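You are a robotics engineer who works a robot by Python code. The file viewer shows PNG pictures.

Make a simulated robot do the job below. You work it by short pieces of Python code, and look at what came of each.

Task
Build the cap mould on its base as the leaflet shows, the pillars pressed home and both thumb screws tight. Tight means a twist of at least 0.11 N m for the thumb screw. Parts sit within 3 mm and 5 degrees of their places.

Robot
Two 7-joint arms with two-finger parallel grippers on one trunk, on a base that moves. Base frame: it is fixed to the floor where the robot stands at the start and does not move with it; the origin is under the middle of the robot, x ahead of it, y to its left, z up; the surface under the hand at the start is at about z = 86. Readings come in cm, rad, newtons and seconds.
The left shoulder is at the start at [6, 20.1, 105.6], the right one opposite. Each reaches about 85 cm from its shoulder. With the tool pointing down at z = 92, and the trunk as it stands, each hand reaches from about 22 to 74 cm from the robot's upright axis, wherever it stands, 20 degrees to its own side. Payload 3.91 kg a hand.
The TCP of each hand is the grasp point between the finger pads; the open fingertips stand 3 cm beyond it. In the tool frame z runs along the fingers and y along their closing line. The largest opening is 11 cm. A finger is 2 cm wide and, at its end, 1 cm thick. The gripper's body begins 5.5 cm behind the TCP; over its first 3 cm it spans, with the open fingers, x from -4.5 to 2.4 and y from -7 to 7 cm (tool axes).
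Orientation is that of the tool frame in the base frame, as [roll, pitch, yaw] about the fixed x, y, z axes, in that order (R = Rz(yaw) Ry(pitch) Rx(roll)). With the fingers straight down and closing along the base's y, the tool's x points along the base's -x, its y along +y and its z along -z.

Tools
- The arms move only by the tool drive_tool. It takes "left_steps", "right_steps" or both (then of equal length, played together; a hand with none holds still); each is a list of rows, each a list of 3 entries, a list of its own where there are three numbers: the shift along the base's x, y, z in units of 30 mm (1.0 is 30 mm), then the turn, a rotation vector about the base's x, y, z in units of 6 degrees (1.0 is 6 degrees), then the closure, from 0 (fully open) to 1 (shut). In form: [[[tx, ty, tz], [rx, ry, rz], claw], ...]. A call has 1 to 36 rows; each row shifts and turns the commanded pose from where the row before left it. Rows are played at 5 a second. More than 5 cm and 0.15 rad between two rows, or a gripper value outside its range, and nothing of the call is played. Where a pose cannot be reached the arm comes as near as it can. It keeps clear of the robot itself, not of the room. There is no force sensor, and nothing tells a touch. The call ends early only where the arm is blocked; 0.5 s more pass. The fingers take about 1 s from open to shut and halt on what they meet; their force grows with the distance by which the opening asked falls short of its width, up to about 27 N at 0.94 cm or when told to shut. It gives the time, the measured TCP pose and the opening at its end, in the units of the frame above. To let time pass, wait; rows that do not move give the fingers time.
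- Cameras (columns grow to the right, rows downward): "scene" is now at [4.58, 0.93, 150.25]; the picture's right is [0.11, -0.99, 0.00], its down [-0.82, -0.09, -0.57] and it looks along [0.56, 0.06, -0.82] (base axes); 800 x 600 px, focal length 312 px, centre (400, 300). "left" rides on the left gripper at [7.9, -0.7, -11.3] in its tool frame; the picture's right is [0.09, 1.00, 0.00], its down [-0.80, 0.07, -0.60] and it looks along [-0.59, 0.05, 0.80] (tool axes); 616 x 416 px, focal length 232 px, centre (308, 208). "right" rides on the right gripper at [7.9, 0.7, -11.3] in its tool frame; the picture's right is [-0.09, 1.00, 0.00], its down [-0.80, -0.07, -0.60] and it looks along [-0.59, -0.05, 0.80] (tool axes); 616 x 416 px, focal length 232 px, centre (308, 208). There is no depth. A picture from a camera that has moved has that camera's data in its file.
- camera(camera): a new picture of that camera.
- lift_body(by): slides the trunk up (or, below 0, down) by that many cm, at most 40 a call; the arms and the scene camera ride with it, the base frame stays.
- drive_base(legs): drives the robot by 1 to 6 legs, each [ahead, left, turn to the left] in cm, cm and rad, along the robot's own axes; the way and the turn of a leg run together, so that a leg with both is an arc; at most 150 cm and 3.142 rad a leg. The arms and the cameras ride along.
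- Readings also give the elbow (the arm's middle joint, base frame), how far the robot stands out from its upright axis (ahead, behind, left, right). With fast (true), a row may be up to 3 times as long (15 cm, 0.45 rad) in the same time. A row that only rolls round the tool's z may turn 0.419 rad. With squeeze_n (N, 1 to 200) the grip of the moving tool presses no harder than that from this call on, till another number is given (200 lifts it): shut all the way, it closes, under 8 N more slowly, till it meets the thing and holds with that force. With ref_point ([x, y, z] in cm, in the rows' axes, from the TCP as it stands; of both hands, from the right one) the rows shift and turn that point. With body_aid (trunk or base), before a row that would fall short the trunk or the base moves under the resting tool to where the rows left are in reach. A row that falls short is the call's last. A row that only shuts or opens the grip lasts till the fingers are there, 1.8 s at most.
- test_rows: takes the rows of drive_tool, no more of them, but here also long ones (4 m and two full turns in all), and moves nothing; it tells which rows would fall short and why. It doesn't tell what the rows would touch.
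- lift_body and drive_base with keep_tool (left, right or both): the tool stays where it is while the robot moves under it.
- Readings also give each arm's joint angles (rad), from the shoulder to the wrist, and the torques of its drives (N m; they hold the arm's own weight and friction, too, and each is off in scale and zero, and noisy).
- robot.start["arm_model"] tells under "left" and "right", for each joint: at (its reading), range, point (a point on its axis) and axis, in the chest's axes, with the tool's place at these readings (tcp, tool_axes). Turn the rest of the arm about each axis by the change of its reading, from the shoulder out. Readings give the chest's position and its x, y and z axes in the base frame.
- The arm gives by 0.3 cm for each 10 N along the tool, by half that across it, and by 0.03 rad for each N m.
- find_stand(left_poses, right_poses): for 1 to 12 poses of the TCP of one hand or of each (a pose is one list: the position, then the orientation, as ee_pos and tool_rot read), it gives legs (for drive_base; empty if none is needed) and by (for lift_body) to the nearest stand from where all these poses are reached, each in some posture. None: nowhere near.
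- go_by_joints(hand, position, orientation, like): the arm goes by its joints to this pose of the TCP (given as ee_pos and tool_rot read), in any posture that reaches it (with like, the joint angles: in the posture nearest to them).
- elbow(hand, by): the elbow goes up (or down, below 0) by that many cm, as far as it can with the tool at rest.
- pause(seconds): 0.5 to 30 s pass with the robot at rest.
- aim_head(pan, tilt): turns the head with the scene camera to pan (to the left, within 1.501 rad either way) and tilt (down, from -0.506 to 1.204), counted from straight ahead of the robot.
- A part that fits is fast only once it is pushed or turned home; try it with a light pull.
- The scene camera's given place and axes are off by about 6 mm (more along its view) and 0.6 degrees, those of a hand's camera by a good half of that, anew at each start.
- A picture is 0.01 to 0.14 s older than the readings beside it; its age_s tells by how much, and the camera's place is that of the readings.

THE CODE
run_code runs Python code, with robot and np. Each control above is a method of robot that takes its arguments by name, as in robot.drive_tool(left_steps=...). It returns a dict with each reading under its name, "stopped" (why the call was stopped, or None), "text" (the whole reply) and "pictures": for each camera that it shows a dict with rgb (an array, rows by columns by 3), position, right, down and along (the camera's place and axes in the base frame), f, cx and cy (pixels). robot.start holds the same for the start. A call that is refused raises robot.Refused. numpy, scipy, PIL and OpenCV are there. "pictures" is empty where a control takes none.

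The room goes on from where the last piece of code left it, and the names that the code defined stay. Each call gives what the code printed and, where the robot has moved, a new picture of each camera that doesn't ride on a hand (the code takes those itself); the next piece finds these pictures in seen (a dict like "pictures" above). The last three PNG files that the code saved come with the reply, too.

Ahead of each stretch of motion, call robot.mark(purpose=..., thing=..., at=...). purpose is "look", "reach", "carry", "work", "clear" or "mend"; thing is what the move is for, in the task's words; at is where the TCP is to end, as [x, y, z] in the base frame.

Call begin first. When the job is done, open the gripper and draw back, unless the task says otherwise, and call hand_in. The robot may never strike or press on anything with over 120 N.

Request:
begin()

```text
The code runs in /workdir/runs/start0.
time_s: 0.0
left_ee_pos: [25.31, 36.7, 115.72]
left_tool_rot: [-3.138, -0.002, 3.141]
left_opening: 10.96
left_joint angles: [0.297, -0.339, 0.03, 1.826, -0.326, 1.56, -0.279]
left_joint torques: [-0.32, -2.88, 2.03, -5.79, -0.04, 0.03, 0.0]
left_elbow: [-4.94, 28.22, 136.58]
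right_ee_pos: [37.05, 6.38, 112.93]
right_tool_rot: [-3.141, -0.002, 3.141]
right_opening: 11.0
right_joint angles: [-0.909, 0.545, -0.112, 1.419, -0.183, 1.44, 0.853]
right_joint torques: [-2.8, -9.4, 1.02, -6.62, 0.08, -0.03, -0.17]
right_elbow: [16.49, -17.06, 137.65]
trunk travel left (down, up): [-50.0, 9.0]
robot x, y, heading: [-0.04, -0.22, -0.001]
stands out: [42.5, 28.7, 43.7, 29.7]
chest position: [-0.04, 0.12, 105.55]
chest axes: [[1.0, 0.0, -0.0009], [0.0, 1.0, -0.0009], [0.0009, 0.0009, 1.0]]
head pan, tilt: [0.106, 0.969]
at 0 s; pictures: scene
```

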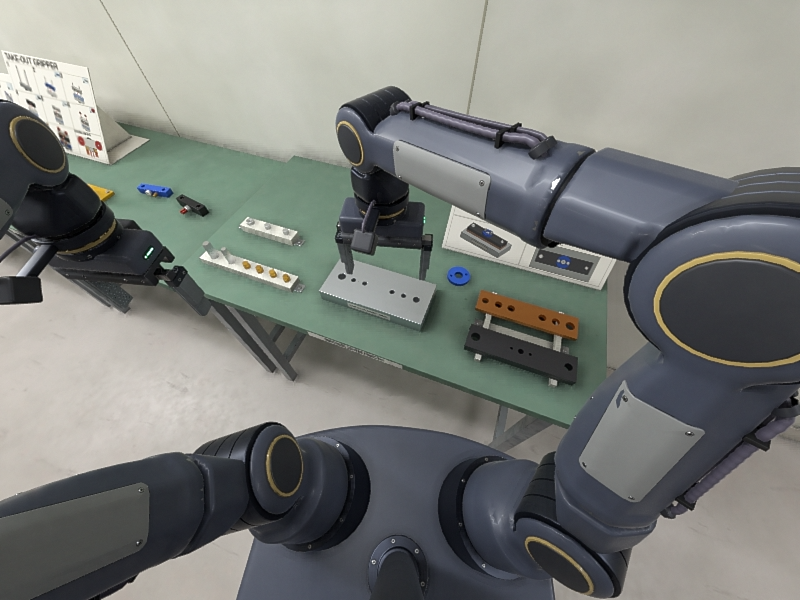

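```python
from PIL import Image
import cv2, json
print(robot.start.keys())
print(robot.start['text'])
print(json.dumps(robot.start['arm_model'],default=str))
def save(p,name,box=None,s=1):
    im=Image.fromarray(np.asarray(p['rgb']).astype(np.uint8))
    if box: im=im.crop(box)
    if s!=1: im=im.resize((int(im.width*s),int(im.height*s)),Image.LANCZOS)
    im.save(name)
S0=robot.start['pictures']['scene']
print({k:v for k,v in S0.items() if k!='rgb'})
save(S0,'s0.png',(180,170,640,410),3)
r=robot.camera(camera='right'); R0=r['pictures']['right']; print(r['text'])
l=robot.camera(camera='left'); L0=l['pictures']['left']
save(R0,'r0.png',s=2); save(L0,'l0.png',s=2)
```

```text
dict_keys(['stopped', 'text', 'time_s', 'left_ee_pos', 'left_tool_rot', 'left_opening', 'left_joint angles', 'left_joint torques', 'left_elbow', 'right_ee_pos', 'right_tool_rot', 'right_opening', 'right_joint angles', 'right_joint torques', 'right_elbow', 'trunk travel left (down, up)', 'robot x, y, heading', 'stands out', 'chest position', 'chest axes', 'head pan, tilt', 'pictures', 'arm_model'])
time_s: 0.0
left_ee_pos: [25.31, 36.7, 115.72]
left_tool_rot: [-3.138, -0.002, 3.141]
left_opening: 10.96
left_joint angles: [0.297, -0.339, 0.03, 1.826, -0.326, 1.56, -0.279]
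left_joint torques: [-0.32, -2.88, 2.03, -5.79, -0.04, 0.03, 0.0]
left_elbow: [-4.94, 28.22, 136.58]
right_ee_pos: [37.05, 6.38, 112.93]
right_tool_rot: [-3.141, -0.002, 3.141]
right_opening: 11.0
right_joint angles: [-0.909, 0.545, -0.112, 1.419, -0.183, 1.44, 0.853]
right_joint torques: [-2.8, -9.4, 1.02, -6.62, 0.08, -0.03, -0.17]
right_elbow: [16.49, -17.06, 137.65]
trunk travel left (down, up): [-50.0, 9.0]
robot x, y, heading: [-0.04, -0.22, -0.001]
stands out: [42.5, 28.7, 43.7, 29.7]
chest position: [-0.04, 0.12, 105.55]
chest axes: [[1.0, 0.0, -0.0009], [0.0, 1.0, -0.0009], [0.0009, 0.0009, 1.0]]
head pan, tilt: [0.106, 0.969]
{"left": {"at": [0.29636, -0.33912, 0.02985, 1.82509, -0.32707, 1.5598, -0.28013], "range": [[-2.25147, 2.25147], [-1.46608, 2.05949], [-2.56563, 2.56563], [0.03491, 2.6529], [-2.86234, 2.86234], [-2.00713, 2.00713], [-3.00197, 3.00197]], "point": [[5.92, 14.54, -15.08], [5.91, 20.05, 0.05], [2.67, 22.39, 9.37], [-4.88, 27.86, 31.11], [4.72, 30.62, 31.01], [25.11, 36.49, 30.81], [25.11, 36.49, 23.81]], "axis": [[-0.0008, 0.3421, 0.9397], [-0.2918, 0.8987, -0.3274], [0.319, -0.2313, -0.9191], [-0.2648, 0.9094, -0.3207], [-0.961, -0.2764, 0.0098], [-0.2764, 0.961, 0.0006], [-0.0009, -0.0009, 1.0]], "slides": [false, false, false, false, false, false, false], "tcp": [25.13, 36.5, 10.31], "tool_axes": [[-1.0, 0.0, -0.0009], [0.0, 1.0, 0.0009], [0.0009, 0.0009, -1.0]]}, "right": {"at": [-0.90897, 0.54402, -0.11118, 1.41843, -0.18361, 1.44025, 0.85382], "range": [[-2.25147, 2.25147], [-1.46608, 2.05949], [-2.56563, 2.56563], [0.03491, 2.6529], [-2.86234, 2.86234], [-2.00713, 2.00713], [-3.00197, 3.00197]], "point": [[5.92, -14.7, -15.1], [5.91, -20.23, 0.01], [9.12, -19.33, 9.58], [16.63, -17.22, 31.92], [23.13, -9.75, 30.64], [36.95, 6.11, 27.9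], [36.96, 6.12, 20.9]], "axis": [[0.0008, 0.3437, -0.9391], [-0.789, 0.5771, 0.2106], [0.3172, 0.0892, 0.9442], [-0.7258, 0.6637, 0.1811], [0.6515, 0.7476, -0.1288], [-0.7539, 0.657, 0.0001], [0.0009, 0.0011, -1.0]], "slides": [false, false, false, false, false, false, false], "tcp": [36.97, 6.13, 7.4], "tool_axes": [[-1.0, -0.0002, -0.0009], [-0.0002, 1.0, 0.0011], [0.0009, 0.0011, -1.0]]}}
{'position': array([  4.58,   0.93, 150.25]), 'right': array([ 1.068e-01, -9.943e-01,  8.000e-04]), 'down': array([-0.8197, -0.0885, -0.5659]), 'along': array([ 0.5627,  0.0598, -0.8245]), 'f': 312.3, 'cx': 400.0, 'cy': 300.0, 'age_s': 0.033}
taken
at 0 s; pictures: s0.png, r0.png, l0.png
```

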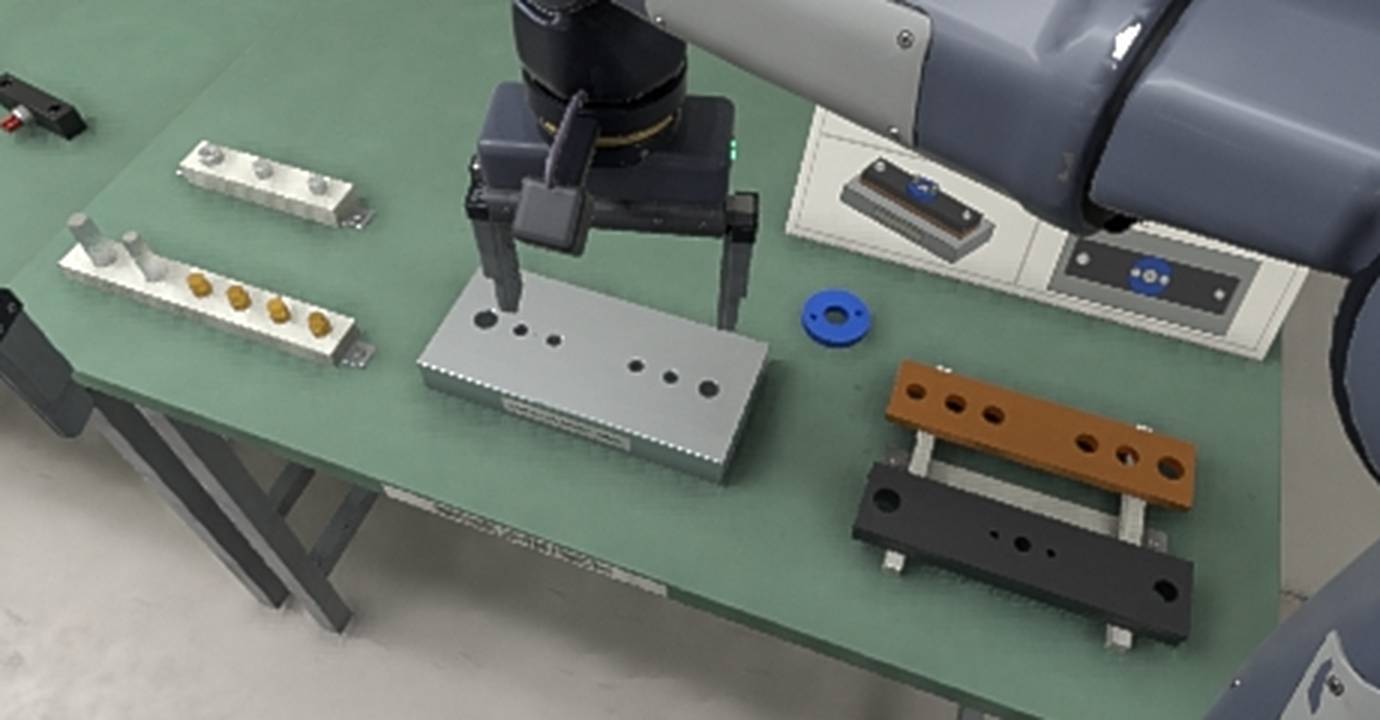

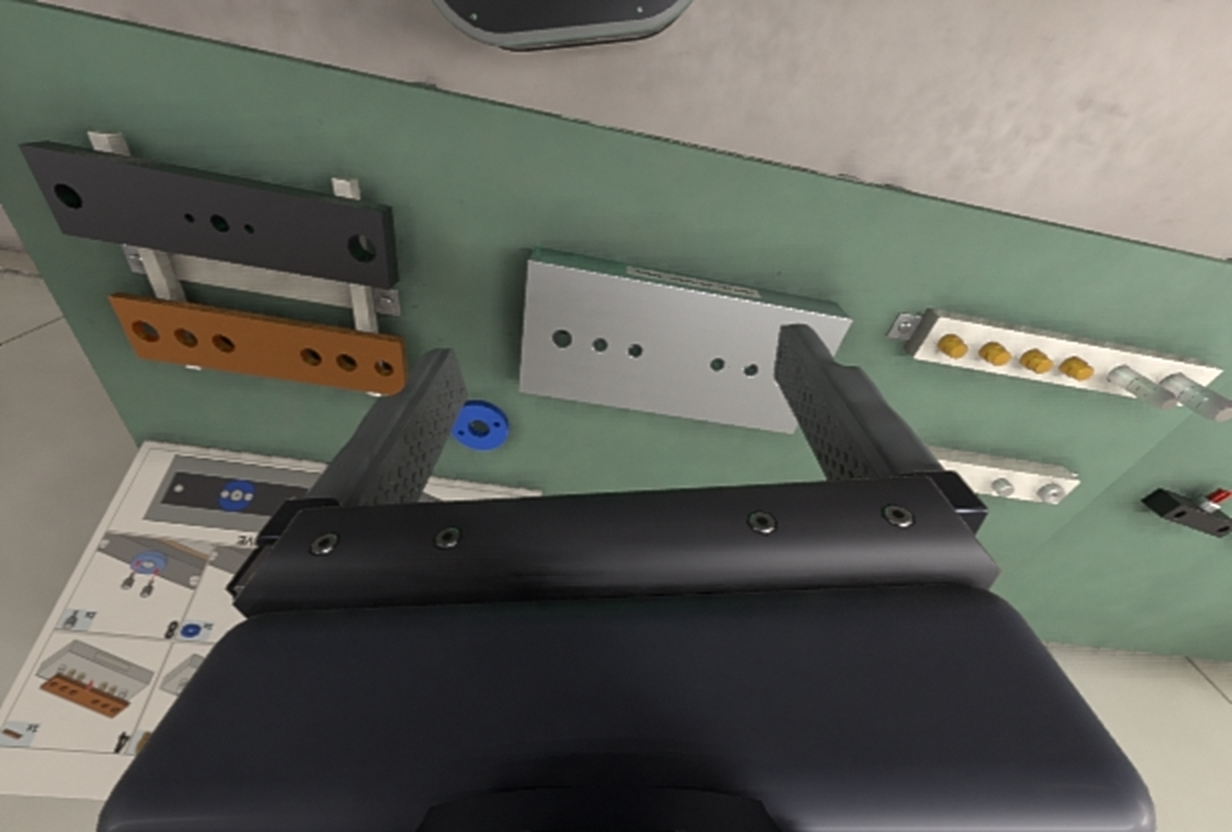

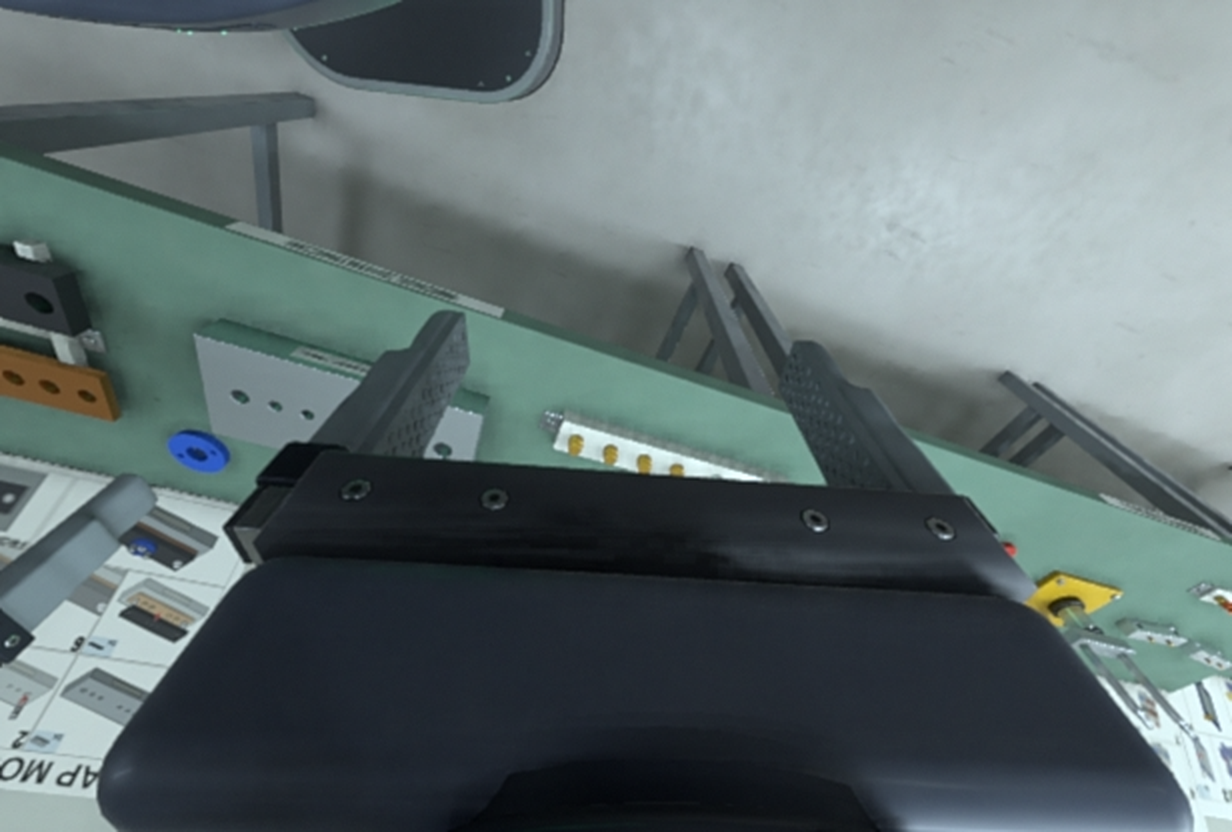

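```python
from scipy.spatial.transform import Rotation as Rot
np.set_printoptions(precision=2,suppress=True,linewidth=160)
def ray(p,u,v):
    d=np.array(p['along'])+np.array(p['right'])*(u-p['cx'])/p['f']+np.array(p['down'])*(v-p['cy'])/p['f']
    return np.array(p['position'],float),d/np.linalg.norm(d)
def onz(p,u,v,z):
    o,d=ray(p,u,v); return o+d*(z-o[2])/d[2]
def proj(p,X):
    X=np.asarray(X,float)-np.array(p['position'])
    w=X@np.array(p['along'])
    return np.stack([p['cx']+p['f']*(X@np.array(p['right']))/w,p['cy']+p['f']*(X@np.array(p['down']))/w],-1)
def tri(obs):
    A=np.zeros((3,3));b=np.zeros(3)
    for p,u,v in obs:
        o,d=ray(p,u,v);M=np.eye(3)-np.outer(d,d);A+=M;b+=M@o
    X=np.linalg.solve(A,b)
    return X,[np.round(proj(p,X)-[u,v],1) for p,u,v in obs]
def sc(x,y): return (S0,180+x/3,170+y/3)
def rc(x,y): return (R0,x/2,y/2)
def lc(x,y): return (L0,x/2,y/2)
for n,o in dict(holeR=[sc(709,388),rc(562,339),lc(240,397)],holeL=[sc(485,319),lc(443,450)],ring=[sc(837,315),rc(480,427),lc(198,451)],
  blackR=[sc(1165,590),rc(68,195)],blackL=[sc(886,499),rc(361,246),lc(39,302)],orR=[sc(1170,467),rc(146,331)],orL=[sc(916,391),rc(384,368),lc(87,396)],
  gold1=[sc(320,322),rc(955,347),lc(575,445)],pil1=[sc(131,237),rc(1163,398)],pil2=[sc(79,221),rc(1222,408)],scr=[sc(210,153),rc(1051,493)],
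  leafBR=[sc(1266,358),rc(145,441)],leafBL=[sc(787,233),rc(541,492)]).items():
    print(n,*tri(o))
print(R0['position'],L0['position'])
save(R0,'r0.png',(0,200,220,416),5)
save(L0,'l0.png',(0,200,220,416),5)
save(S0,'s0.png',(0,30,220,230),5)
```

```text
holeR [46.52  1.29 89.33] [array([0.9, 1. ]), array([ 1.7, -0.2]), array([-0.4,  1.1])]
holeL [51.45 20.5  89.47] [array([0. , 0.5]), array([0.1, 0.6])]
ring [57.04 -9.12 86.63] [array([0.7, 1.6]), array([ 1.4, -0. ]), array([-0.6,  1.6])]
blackR [ 32.63 -30.3   90.41] [array([-0.4,  0.6]), array([-0.5,  1. ])]
blackL [ 37.83 -12.16  89.46] [array([0.5, 1.8]), array([2.5, 0.7]), array([-1.7,  1.5])]
orR [ 42.94 -33.01  89.53] [array([-0.4,  0.9]), array([-0.4,  1.2])]
orL [ 48.51 -15.08  88.42] [array([0.6, 1.3]), array([2. , 0.3]), array([-1.3,  1.1])]
gold1 [50.52 34.52 88.41] [array([0.3, 0.3]), array([-0. , -0.9]), array([0.2, 1.1])]
pil1 [55.89 52.23 91.07] [array([0. , 0.3]), array([0.1, 0.4])]
pil2 [56.88 57.11 91.6 ] [array([-0. , -0.1]), array([-0.1, -0.1])]
scr [71.66 53.05 86.85] [array([ 0.1, -0.5]), array([ 0. , -0.7])]
leafBR [ 55.61 -44.13  87.46] [array([-0.4,  1.4]), array([-0.3,  1.7])]
leafBL [64.41 -4.11 89.12] [array([-0. ,  0.1]), array([0. , 0.1])]
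[ 29.26   7.02 124.21] [ 17.52  36.08 127.01]
at 0 s; pictures: r0.png, l0.png, s0.png
```

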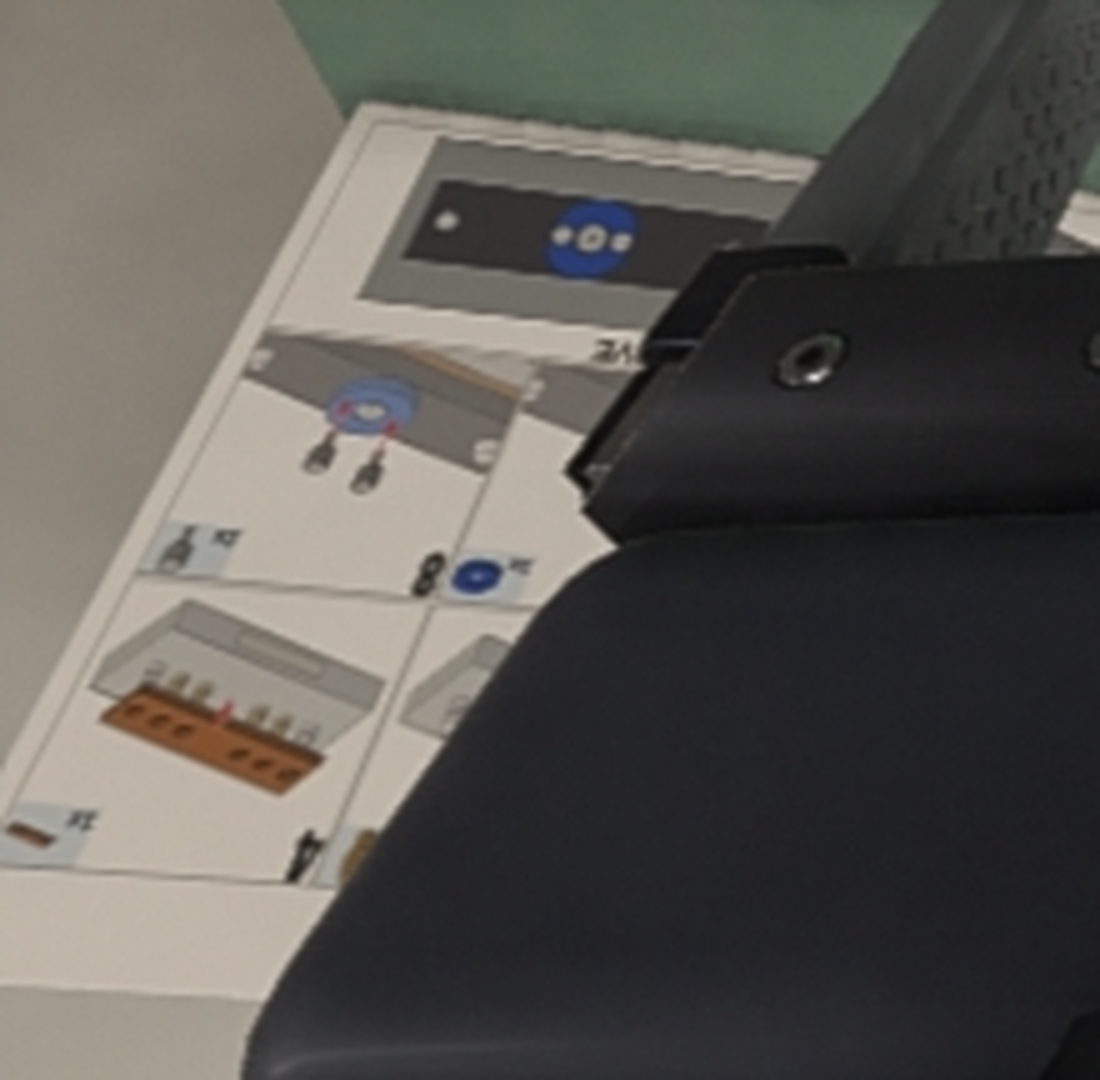

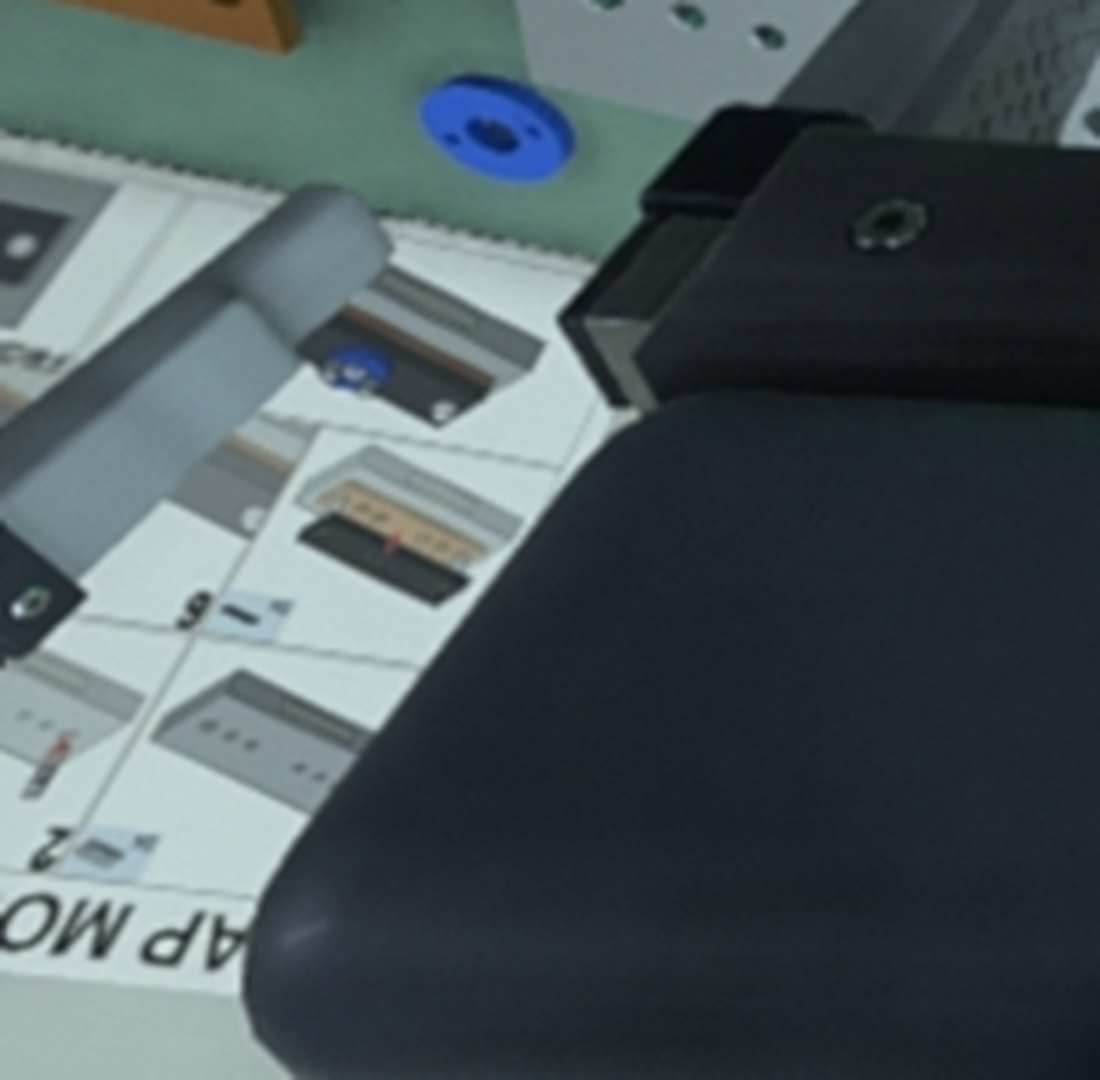

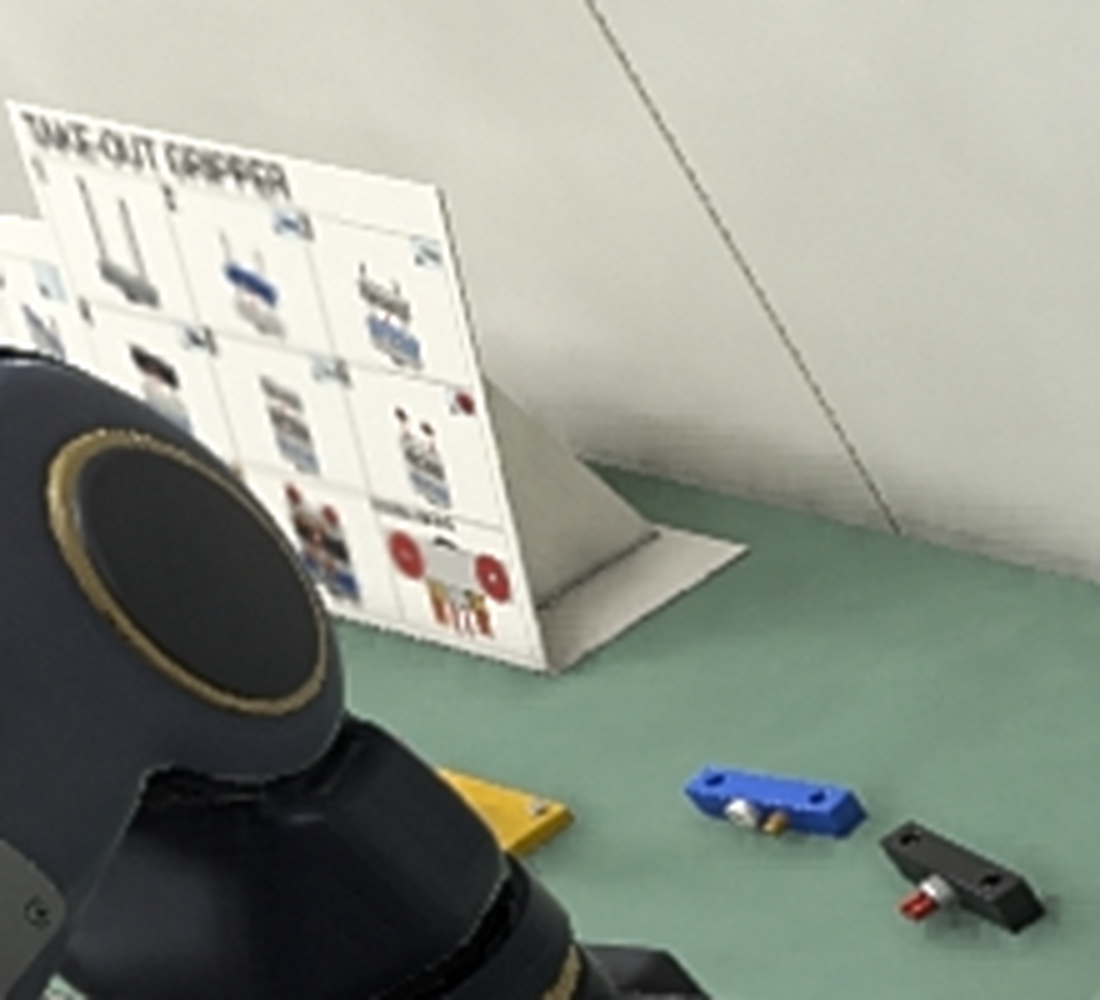

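```python
th=np.radians(-14.4)
U=np.array([np.cos(th),np.sin(th),0]);W=np.array([-np.sin(th),np.cos(th),0])
def uw(X): return np.array([X@U,X@W,X[2]])
for n,o in dict(leg1=(S0,272,372),leg2=(S0,293,380),leg1l=lc(733,264),leg2l=lc(692,248),leg3=lc(312,103),leg4=lc(1005,374)).items():
    X=onz(*o,0);print(n,X,uw(X))
for n,o in dict(e1=(S0,207,294),e2=(S0,570,424),e3=(S0,607,370),e4=(S0,607,285),b1=(S0,294,156),e5=rc(0,0),e6=rc(1230,258)).items():
    X=onz(*o,86);print(n,X,uw(X))
for z in (10,20,30): print('base front',z,onz(*rc(520,50),z),onz(*lc(500,100),z))
def pose(u,w,z,yaw=0): 
    P=U*u+W*w; return [P[0],P[1],z,np.pi,0,np.pi+th+yaw]
print(robot.find_stand(left_poses=[pose(56,69,90),pose(41,69,90),pose(45,13,92),pose(45,33,92),pose(56,69,102)],right_poses=[pose(39,-12,90),pose(50,-12,90),pose(57.5,5,89),pose(45,23,95)])['text'])
```

```text
leg1 [56.47 71.22  0.  ] [36.99 83.03  0.  ]
leg2 [53.56 59.47  0.  ] [37.09 70.92  0.  ]
leg1l [56.46 71.57  0.  ] [36.88 83.36  0.  ]
leg2l [53.21 59.58  0.  ] [36.72 70.94  0.  ]
leg3 [ 28.96 -32.54   0.  ] [ 36.14 -24.31   0.  ]
leg4 [ 83.23 166.31   0.  ] [ 39.26 181.78   0.  ]
e1 [45.02 54.28 86.  ] [30.11 63.77 86.  ]
e2 [ 22.68 -30.72  86.  ] [ 29.6  -24.11  86.  ]
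e3 [ 34.97 -40.9   86.  ] [ 44.05 -30.92  86.  ]
e4 [ 58.84 -47.05  86.  ] [ 68.69 -30.94  86.  ]
b1 [107.64  50.85  86.  ] [91.61 76.02 86.  ]
e5 [ 22.25 -30.48  86.  ] [ 29.13 -23.99  86.  ]
e6 [45.68 56.06 86.  ] [30.31 65.66 86.  ]
base front 10 [ 23.78 -11.14  10.  ] [24.04 12.16 10.  ]
base front 20 [24.26 -9.55 20.  ] [23.48 14.21 20.  ]
base front 30 [24.74 -7.96 30.  ] [22.93 16.25 30.  ]
legs: [[30.0, 7.5, 0.0], [0.0, 0.0, -0.524]]
by: -20.0
at 0 s; pictures: scene
```

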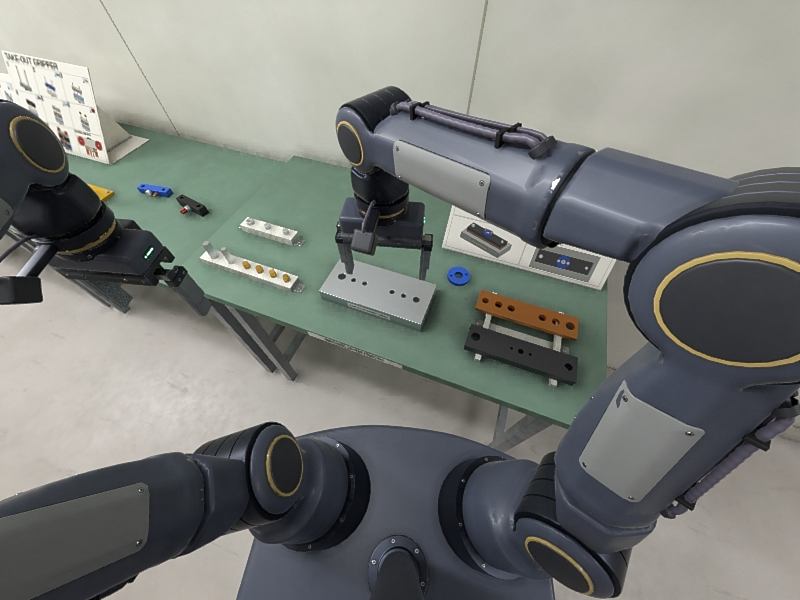

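```python
from scipy.optimize import least_squares
AM=robot.start['arm_model']
def fk(hand,q):
    m=AM[hand];R=np.eye(3);t=np.zeros(3);pts=[]
    for i in range(7):
        a=np.array(m['axis'][i]);a/=np.linalg.norm(a);p=np.array(m['point'][i])
        pts.append(R@p+t)
        Ri=Rot.from_rotvec(a*(q[i]-m['at'][i])).as_matrix()
        t=R@(p-Ri@p)+t;R=R@Ri
    return R@np.array(m['tcp'])+t,R@np.array(m['tool_axes']).T,pts
def ik(hand,P,Rm,q0=None,margin=0.03):
    m=AM[hand];rg=np.array(m['range']);q0=np.array(m['at'] if q0 is None else q0)
    def f(q):
        p,R,_=fk(hand,q);return np.r_[p-P,30*Rot.from_matrix(R@Rm.T).as_rotvec(),0.05*(q-q0)]
    s=least_squares(f,np.clip(q0,rg[:,0]+margin+1e-3,rg[:,1]-margin-1e-3),bounds=(rg[:,0]+margin,rg[:,1]-margin))
    return s.x,np.linalg.norm(s.fun[:6])
def Rd(yaw=0): return Rot.from_euler('xyz',[np.pi,0,np.pi+yaw]).as_matrix()
for n,(x,y,z) in dict(s1=(210,153,90),s2=(263,168,90),s3=(318,184,90),p2=(79,221,93),p1=(131,237,93),g4=(198,281,90),g1=(320,320,90)).items():
    X=onz(*sc(x,y),z);print(n,X,uw(X))
for (u0,w0) in [(0,23),(3,25),(5,27)]:
  print('stand',u0,w0)
  for hand,ps in dict(left=[(53,66,90),(41,69,90),(41,69,103),(45,13,92),(45,33,92),(53,66,102),(45,23,95)],right=[(39,-12,90),(50,-12,90),(57.5,5,89),(45,23,95),(45,23,104)]).items():
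    for p in ps:
        q,e=ik(hand,np.array(p)-[u0,w0,105.55],Rd())
        print(hand,p,q,round(e,2))
```

```text
s1 [68.1 50.4 90. ] [53.43 65.75 90.  ]
s2 [66.66 44.72 90.  ] [53.44 59.9  90.  ]
s3 [65.14 38.97 90.  ] [53.4  53.95 90.  ]
p2 [55.61 55.76 93.  ] [39.99 67.84 93.  ]
p1 [54.31 50.61 93.  ] [40.01 62.52 93.  ]
g4 [52.63 45.41 90.  ] [39.69 57.07 90.  ]
g1 [49.64 33.83 90.  ] [39.67 45.11 90.  ]
stand 0 23
left (53, 66, 90) [ 0.4   0.73 -0.    1.26 -0.37  1.04 -0.23] 0.0
left (41, 69, 90) [ 0.55  0.47 -0.04  1.66 -0.37  0.85 -0.36] 0.0
left (41, 69, 103) [ 0.45  0.27 -0.03  1.52 -0.32  1.2  -0.39] 0.0
left (45, 13, 92) [-0.66  0.98  0.    1.4  -0.33  1.01  0.87] 0.0
left (45, 33, 92) [-0.29  0.66  0.    1.78 -0.45  0.86  0.61] 0.0
left (53, 66, 102) [ 0.33  0.59  0.01  1.12 -0.35  1.33 -0.25] 0.0
left (45, 23, 95) [-0.5   0.75  0.03  1.61 -0.39  0.99  0.77] 0.0
right (39, -12, 90) [ 0.07  0.41 -0.35  1.95 -0.3   0.7  -0.16] 0.0
right (50, -12, 90) [ 0.11  0.64 -0.23  1.54 -0.26  0.89 -0.14] 0.0
right (57.5, 5, 89) [-0.16  0.9  -0.16  1.3  -0.27  0.99  0.21] 0.0
right (45, 23, 95) [-0.63  0.76 -0.16  1.61 -0.24  0.97  0.66] 0.0
right (45, 23, 104) [-0.68  0.64 -0.16  1.48 -0.22  1.21  0.64] 0.0
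stand 3 25
left (53, 66, 90) [ 0.38  0.65 -0.01  1.43 -0.39  0.96 -0.18] 0.0
left (41, 69, 90) [ 0.53  0.4  -0.06  1.8  -0.39  0.78 -0.33] 0.0
left (41, 69, 103) [ 0.43  0.18 -0.05  1.66 -0.33  1.16 -0.37] 0.0
left (45, 13, 92) [-0.73  0.98  0.    1.45 -0.31  0.98  0.94] 0.0
left (45, 33, 92) [-0.36  0.63  0.01  1.87 -0.45  0.82  0.7 ] 0.0
left (53, 66, 102) [ 0.31  0.49  0.01  1.31 -0.36  1.26 -0.21] 0.0
left (45, 23, 95) [-0.56  0.74  0.04  1.68 -0.38  0.96  0.85] 0.0
right (39, -12, 90) [ 0.1   0.35 -0.4   2.01 -0.29  0.67 -0.25] 0.0
right (50, -12, 90) [ 0.15  0.58 -0.26  1.63 -0.26  0.84 -0.19] 0.0
right (57.5, 5, 89) [-0.15  0.82 -0.18  1.45 -0.28  0.91  0.2 ] 0.0
right (45, 23, 95) [-0.64  0.68 -0.17  1.75 -0.25  0.91  0.68] 0.0
right (45, 23, 104) [-0.7   0.54 -0.17  1.63 -0.23  1.17  0.66] 0.0
stand 5 27
left (53, 66, 90) [ 0.35  0.59 -0.02  1.55 -0.4   0.91 -0.13] 0.0
left (41, 69, 90) [ 0.51  0.34 -0.07  1.91 -0.41  0.74 -0.28] 0.0
left (41, 69, 103) [ 0.4   0.11 -0.05  1.77 -0.34  1.13 -0.33] 0.0
left (45, 13, 92) [-0.79  0.99  0.    1.45 -0.3   0.98  0.99] 0.0
left (45, 33, 92) [-0.42  0.63  0.01  1.91 -0.45  0.8   0.78] 0.0
left (53, 66, 102) [ 0.29  0.42  0.02  1.43 -0.37  1.22 -0.16] 0.0
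left (45, 23, 95) [-0.62  0.74  0.04  1.7  -0.37  0.95  0.91] 0.0
right (39, -12, 90) [ 0.15  0.31 -0.43  2.04 -0.28  0.65 -0.34] 0.0
right (50, -12, 90) [ 0.19  0.54 -0.27  1.67 -0.25  0.82 -0.26] 0.0
right (57.5, 5, 89) [-0.12  0.76 -0.19  1.54 -0.29  0.87  0.17] 0.0
right (45, 23, 95) [-0.64  0.61 -0.19  1.85 -0.27  0.87  0.67] 0.0
right (45, 23, 104) [-0.71  0.47 -0.19  1.73 -0.24  1.15  0.65] 0.0
at 0 s; pictures: none, as the robot has not moved
```

```python
u0,w0=1,23
def rel(u,w,z,yaw=0): return [u-u0,w-w0,z,np.pi,0,np.pi+yaw]
for hand,ps in dict(left=[(53.4,66,90),(40,68,90),(40,68,103),(45,13,92),(45,33,92),(53,66,102),(45,23,95)],right=[(39,-12,90),(50,-12,90),(57.5,5,89),(45,23,95),(45,23,104)]).items():
    for p in ps:
        print(hand,p,robot.find_stand(**{hand+'_poses':[rel(*p)]})['text'].replace('\n',' '))
r=robot.test_rows(left_steps=[[[(44-25.3)/3,(-10-36.7)/3,(100-115.7)/3],[0,0,0],0],[[0,0,-8/3],[0,0,0],0]],right_steps=[[[0,-40/3,0],[0,0,0],0],[[0,0,0],[0,0,0],0]])
print(r['text'])
```

```text
left (53.4, 66, 90) legs: [] by: 0.0
left (40, 68, 90) legs: [] by: 0.0
left (40, 68, 103) legs: [] by: 0.0
left (45, 13, 92) legs: [[7.5, 0.0, 0.0]] by: -10.0
left (45, 33, 92) legs: [[0.0, -7.5, 0.0]] by: 0.0
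left (53, 66, 102) legs: [[0.0, 7.5, 0.0]] by: 0.0
left (45, 23, 95) legs: [[-7.5, 0.0, 0.0]] by: 0.0
right (39, -12, 90) legs: [] by: 0.0
right (50, -12, 90) legs: [] by: 0.0
right (57.5, 5, 89) legs: [] by: 0.0
right (45, 23, 95) legs: [] by: 0.0
right (45, 23, 104) legs: [] by: 0.0
every row is in reach
at 0 s; pictures: scene
```

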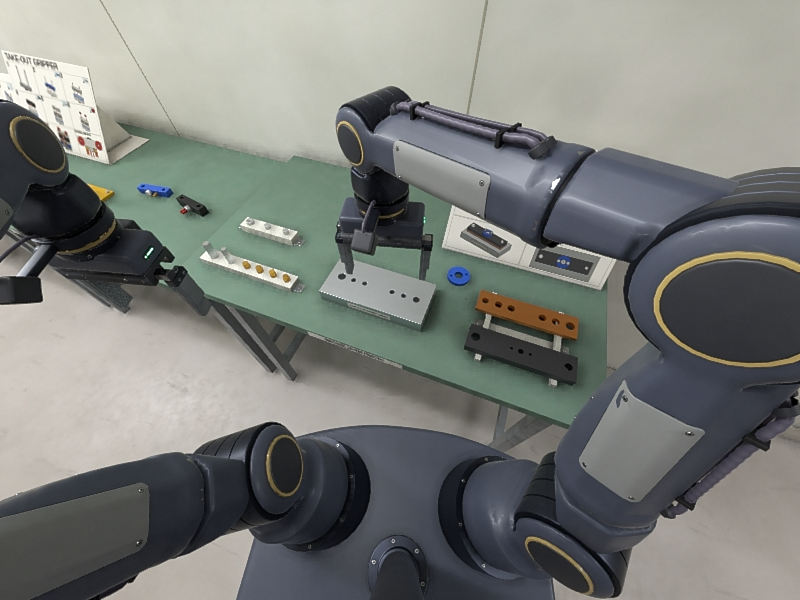

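```python
def leg_to(x,y,h,cur):
    c,s=np.cos(cur[2]),np.sin(cur[2]);d=np.array([[c,s],[-s,c]])@(np.array([x,y])-cur[:2]);t=h-cur[2]
    V=np.array([[np.sin(t)/t,-(1-np.cos(t))/t],[(1-np.cos(t))/t,np.sin(t)/t]]) if abs(t)>1e-4 else np.eye(2)
    a=np.linalg.solve(V,d);return [float(a[0]),float(a[1]),float(t)]
T=U*3+W*26
leg=leg_to(T[0],T[1],th,np.array(robot.start['robot x, y, heading']));print(T,leg)
Pl=T+U*25.3+W*36.7
robot.mark(purpose='reach',thing='pillars (a stand in front of the mould base)',at=[float(Pl[0]),float(Pl[1]),115.7])
r=robot.drive_base(legs=[leg]);print(r['text']);last=r
```

```text
[ 9.37 24.44  0.  ] [6.250605044666779, 25.71246392765589, -0.25032741228718347]
time_s: 2.2
left_ee_pos: [43.22, 53.56, 115.7]
left_tool_rot: [-3.139, 0.0, 2.884]
left_opening: 10.96
left_joint angles: [0.297, -0.339, 0.03, 1.824, -0.326, 1.562, -0.281]
left_joint torques: [-0.25, -2.82, 1.75, -6.01, -0.01, 0.05, 0.03]
left_elbow: [11.81, 52.62, 136.65]
right_ee_pos: [46.94, 21.22, 112.77]
right_tool_rot: [-3.14, -0.002, 2.886]
right_opening: 11.0
right_joint angles: [-0.909, 0.545, -0.112, 1.417, -0.183, 1.442, 0.853]
right_joint torques: [-2.97, -9.3, 1.39, -6.65, 0.04, 0.01, -0.18]
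right_elbow: [21.23, 3.76, 137.48]
trunk travel left (down, up): [-50.0, 9.0]
robot x, y, heading: [9.27, 24.36, -0.255]
stands out: [42.5, 28.7, 43.8, 29.7]
chest position: [9.58, 24.37, 105.66]
chest axes: [[0.9675, -0.2528, -0.001], [0.2528, 0.9675, -0.0012], [0.0013, 0.0009, 1.0]]
head pan, tilt: [0.106, 0.969]
at 2 s; pictures: scene
```

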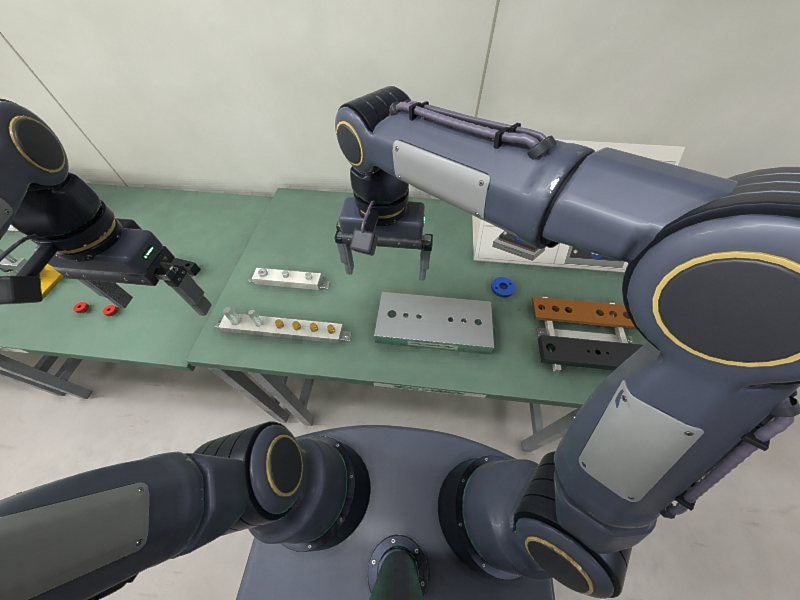

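```python
S1=seen['scene']
R1=robot.camera(camera='right')['pictures']['right'];L1=robot.camera(camera='left')['pictures']['left']
save(R1,'r.png',s=2);save(L1,'l.png',s=2);save(S1,'s.png',(200,230,660,390),3)
X=onz(S1,473,260,86.2);print(uw(X))
o,d=ray(S1,684,147);o,d=uw(o),uw(d)
print(o+d*(-29.5-o[1])/d[1], o+d*(-30.9-o[1])/d[1])
print(uw(onz(S0,603,289,86.2)),uw(onz(S0,442,248,86.2)))
```

```text
[66.56 12.93 86.2 ]
[ 81.72 -29.5  111.98] [ 83.56 -30.9  111.03]
[ 66.76 -29.88  86.2 ] [66.12 12.58 86.2 ]
at 2 s; pictures: r.png, l.png, s.png
```

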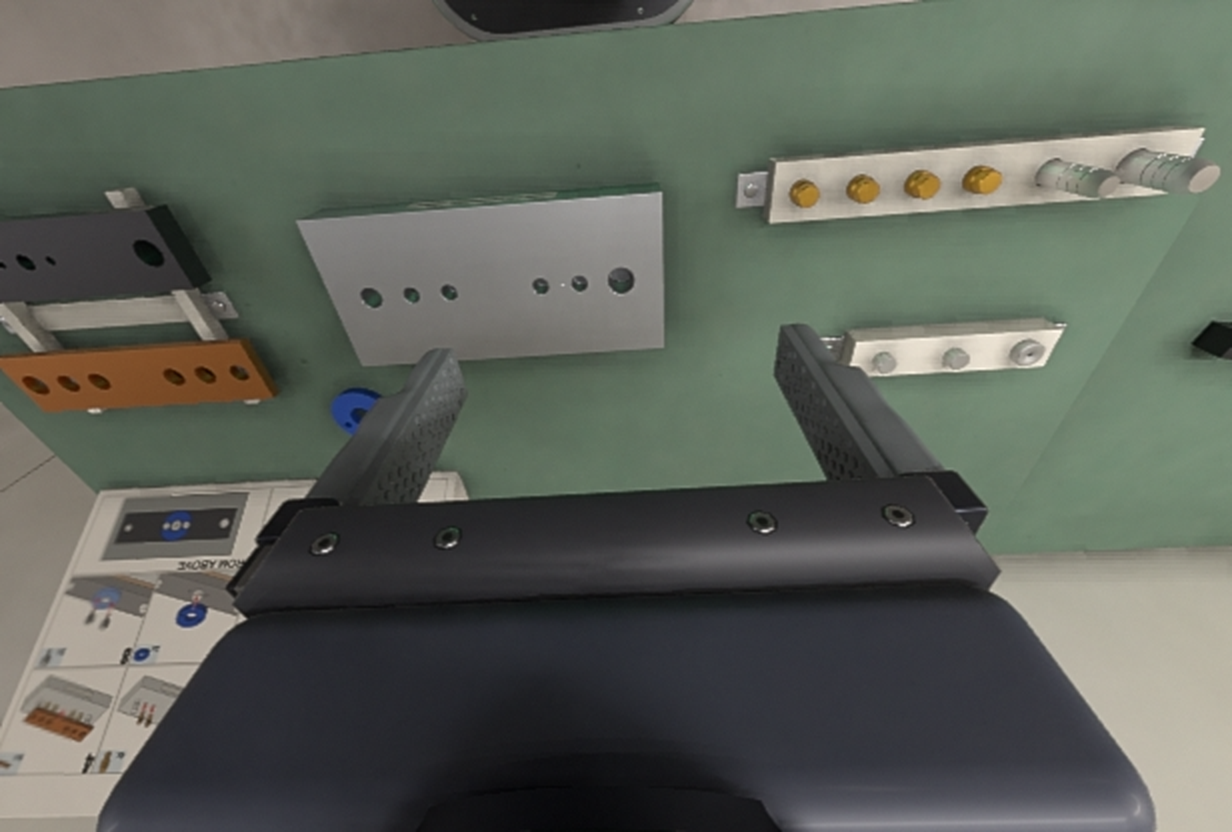

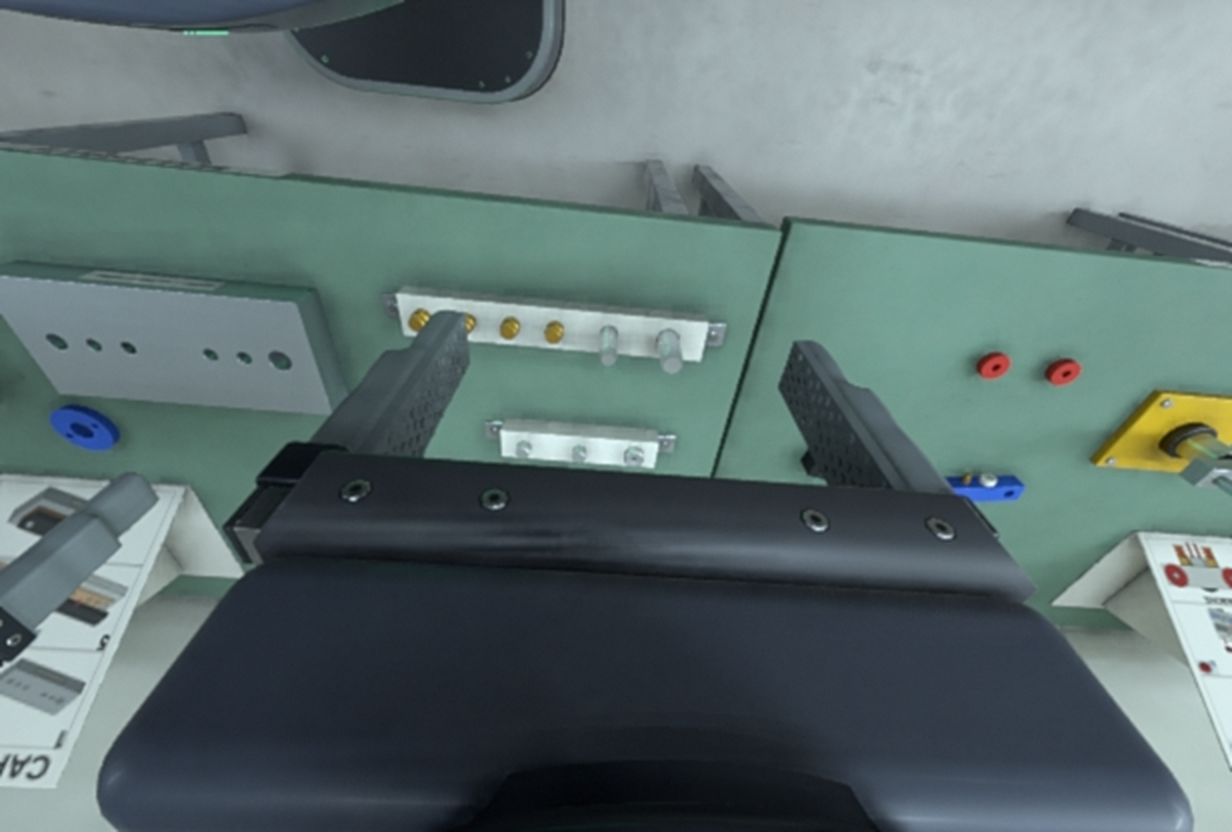

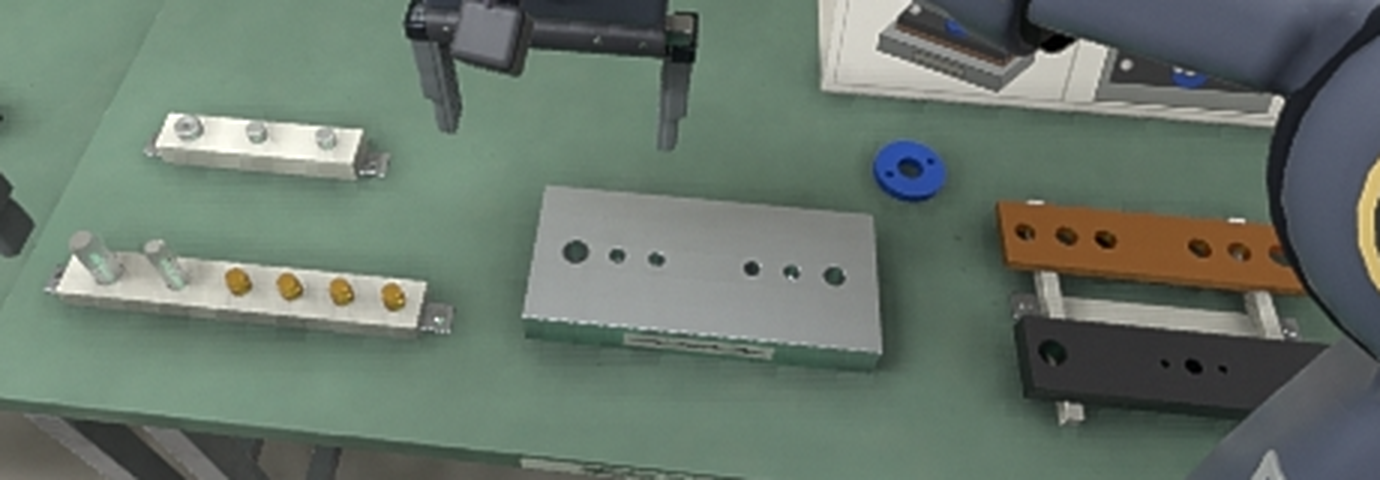

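```python
from scipy.spatial.transform import Slerp
B=np.array([U,W,[0,0,1.]]).T   # table frame -> base frame
def tb(p): return B@np.array(p,float)
def Rt(yaw=0,pitch=0,roll=0):
    # tool down in the table frame; yaw about z (deg), then pitch>0 swings the fingers toward the tool's front (-x)
    return B@Rot.from_euler('z',yaw,degrees=True).as_matrix()@Rot.from_euler('y',-pitch,degrees=True).as_matrix()@Rot.from_euler('x',roll,degrees=True).as_matrix()@Rd()
def meas(h,r=None):
    r=r or last
    return np.array(r[h+'_ee_pos'],float),Rot.from_euler('xyz',r[h+'_tool_rot']).as_matrix()
CMD={h:list(meas(h))+[0.0] for h in('left','right')}
def claw(w): return float(np.clip(1-w/11.0,0,1))
def plan(h,wps,v=4.0,wv=0.13,blend=2.0,n=None,ease=True,start=None):
    # wps: list of (pos_base, R or None, claw or None); one flowing path with rounded corners
    P0,R0_,c0=start or CMD[h];Ps=[P0];Rs=[R0_];cs=[c0]
    for p,R,c in wps:
        Ps.append(np.array(p,float));Rs.append(Rs[-1] if R is None else R);cs.append(cs[-1] if c is None else c)
    L=[max(np.linalg.norm(Ps[i+1]-Ps[i])/v,Rot.from_matrix(Rs[i+1]@Rs[i].T).magnitude()/wv,abs(cs[i+1]-cs[i])*4,1e-3) for i in range(len(wps))]
    s=np.r_[0,np.cumsum(L)];tot=s[-1]
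    N=n or max(1,int(np.ceil(tot+(2 if ease and tot>1.5 else 0))))
    sp=np.ones(N)
    if ease and N>=4: sp[0]=sp[-1]=0.33;sp[1]=sp[-2]=0.67
    t=np.cumsum(sp)/sp.sum()*tot;t[-1]=tot
    sl=Slerp(s,Rot.from_matrix(np.array(Rs)));Ps=np.array(Ps)
    out=[]
    for ti in t:
        b=min(blend/v,ti,tot-ti)
        tt=np.linspace(ti-b,ti+b,9)
        p=np.array([np.interp(tt,s,Ps[:,k]).mean() for k in range(3)])
        out.append((p,sl(min(ti,tot)).as_matrix(),float(np.interp(ti,s,cs))))
    return out
def rows_of(h,poses):
    P,R,_=CMD[h];rows=[]
    for p,Rn,c in poses:
        rows.append([[float(x) for x in (p-P)/3],[float(x) for x in np.degrees(Rot.from_matrix(Rn@R.T).as_rotvec())/6],float(c)]);P,R=p,Rn
    return rows
LOG=[]
def show(h,r=None):
    r=r or last;p,R=meas(h,r)
    print(h,'t',r['time_s'],'uwz',uw(p),'err',uw(p-CMD[h][0]),'roterr',uw(np.degrees(Rot.from_matrix(R@CMD[h][1].T).as_rotvec())),'open',r[h+'_opening'],'\n   q',r[h+'_joint angles'],'tau',r[h+'_joint torques'],'stopped:',r['stopped'])
def play(left=None,right=None,quiet=False,**kw):
    global last
    ps={h:list(x) for h,x in(('left',left),('right',right)) if x}
    N=max(len(x) for x in ps.values())
    for h in ps: ps[h]+= [ps[h][-1]]*(N-len(ps[h]))
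    for i in range(0,N,36):
        a={h+'_steps':rows_of(h,x[i:i+36]) for h,x in ps.items()}
        r=robot.drive_tool(**a,**kw);last=r;LOG.append(r)
        for h,x in ps.items(): CMD[h]=list(x[i:i+36][-1])
        if r['stopped']: print('STOPPED',r['text']);break
    if not quiet:
        for h in ps: show(h)
    return r
def test(left=None,right=None):
    ps={h:list(x) for h,x in(('left',left),('right',right)) if x}
    N=max(len(x) for x in ps.values())
    for h in ps: ps[h]+= [ps[h][-1]]*(N-len(ps[h]))
    t=robot.test_rows(**{h+'_steps':rows_of(h,x[:36]) for h,x in ps.items()})['text'];print(N,'rows:',t);return t.startswith('every row')
def mark(purpose,thing,p): robot.mark(purpose=purpose,thing=thing,at=[round(float(x),2) for x in p])
PICS={}
def cam(h,name=None):
    r=robot.camera(camera=h);p=dict(r['pictures'][h]);p['cam']=h
    if h!='scene': p['tcp'],p['R']=meas(h);p['open']=last[h+'_opening']
    if name: PICS[name]=p
    return p
tgt=tb([61,-8.5,110.5])
pl=plan('right',[(tgt,Rt(0,48),None)])
if test(right=pl):
    mark('look','leaflet',tgt)
    r=play(right=pl);print(r['pictures'].keys())
    R2=cam('right','R2')
    Image.fromarray(R2['rgb'][:270,60:560][::-1,::-1]).resize((1500,810),Image.LANCZOS).save('r.png')
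```

```text
14 rows: every row is in reach
right t 6.1 uwz [ 61.13  -8.51 110.59] err [ 0.13 -0.01  0.09] roterr [-0.25  0.16  0.11] open 11.0 
   q [-0.005, 0.246, -0.225, 1.665, -0.089, 0.351, -0.284] tau [-3.54, -9.11, 1.92, -6.65, 0.08, -0.8, -0.16] stopped: None
dict_keys([])
at 6 s; pictures: scene, r.png
```

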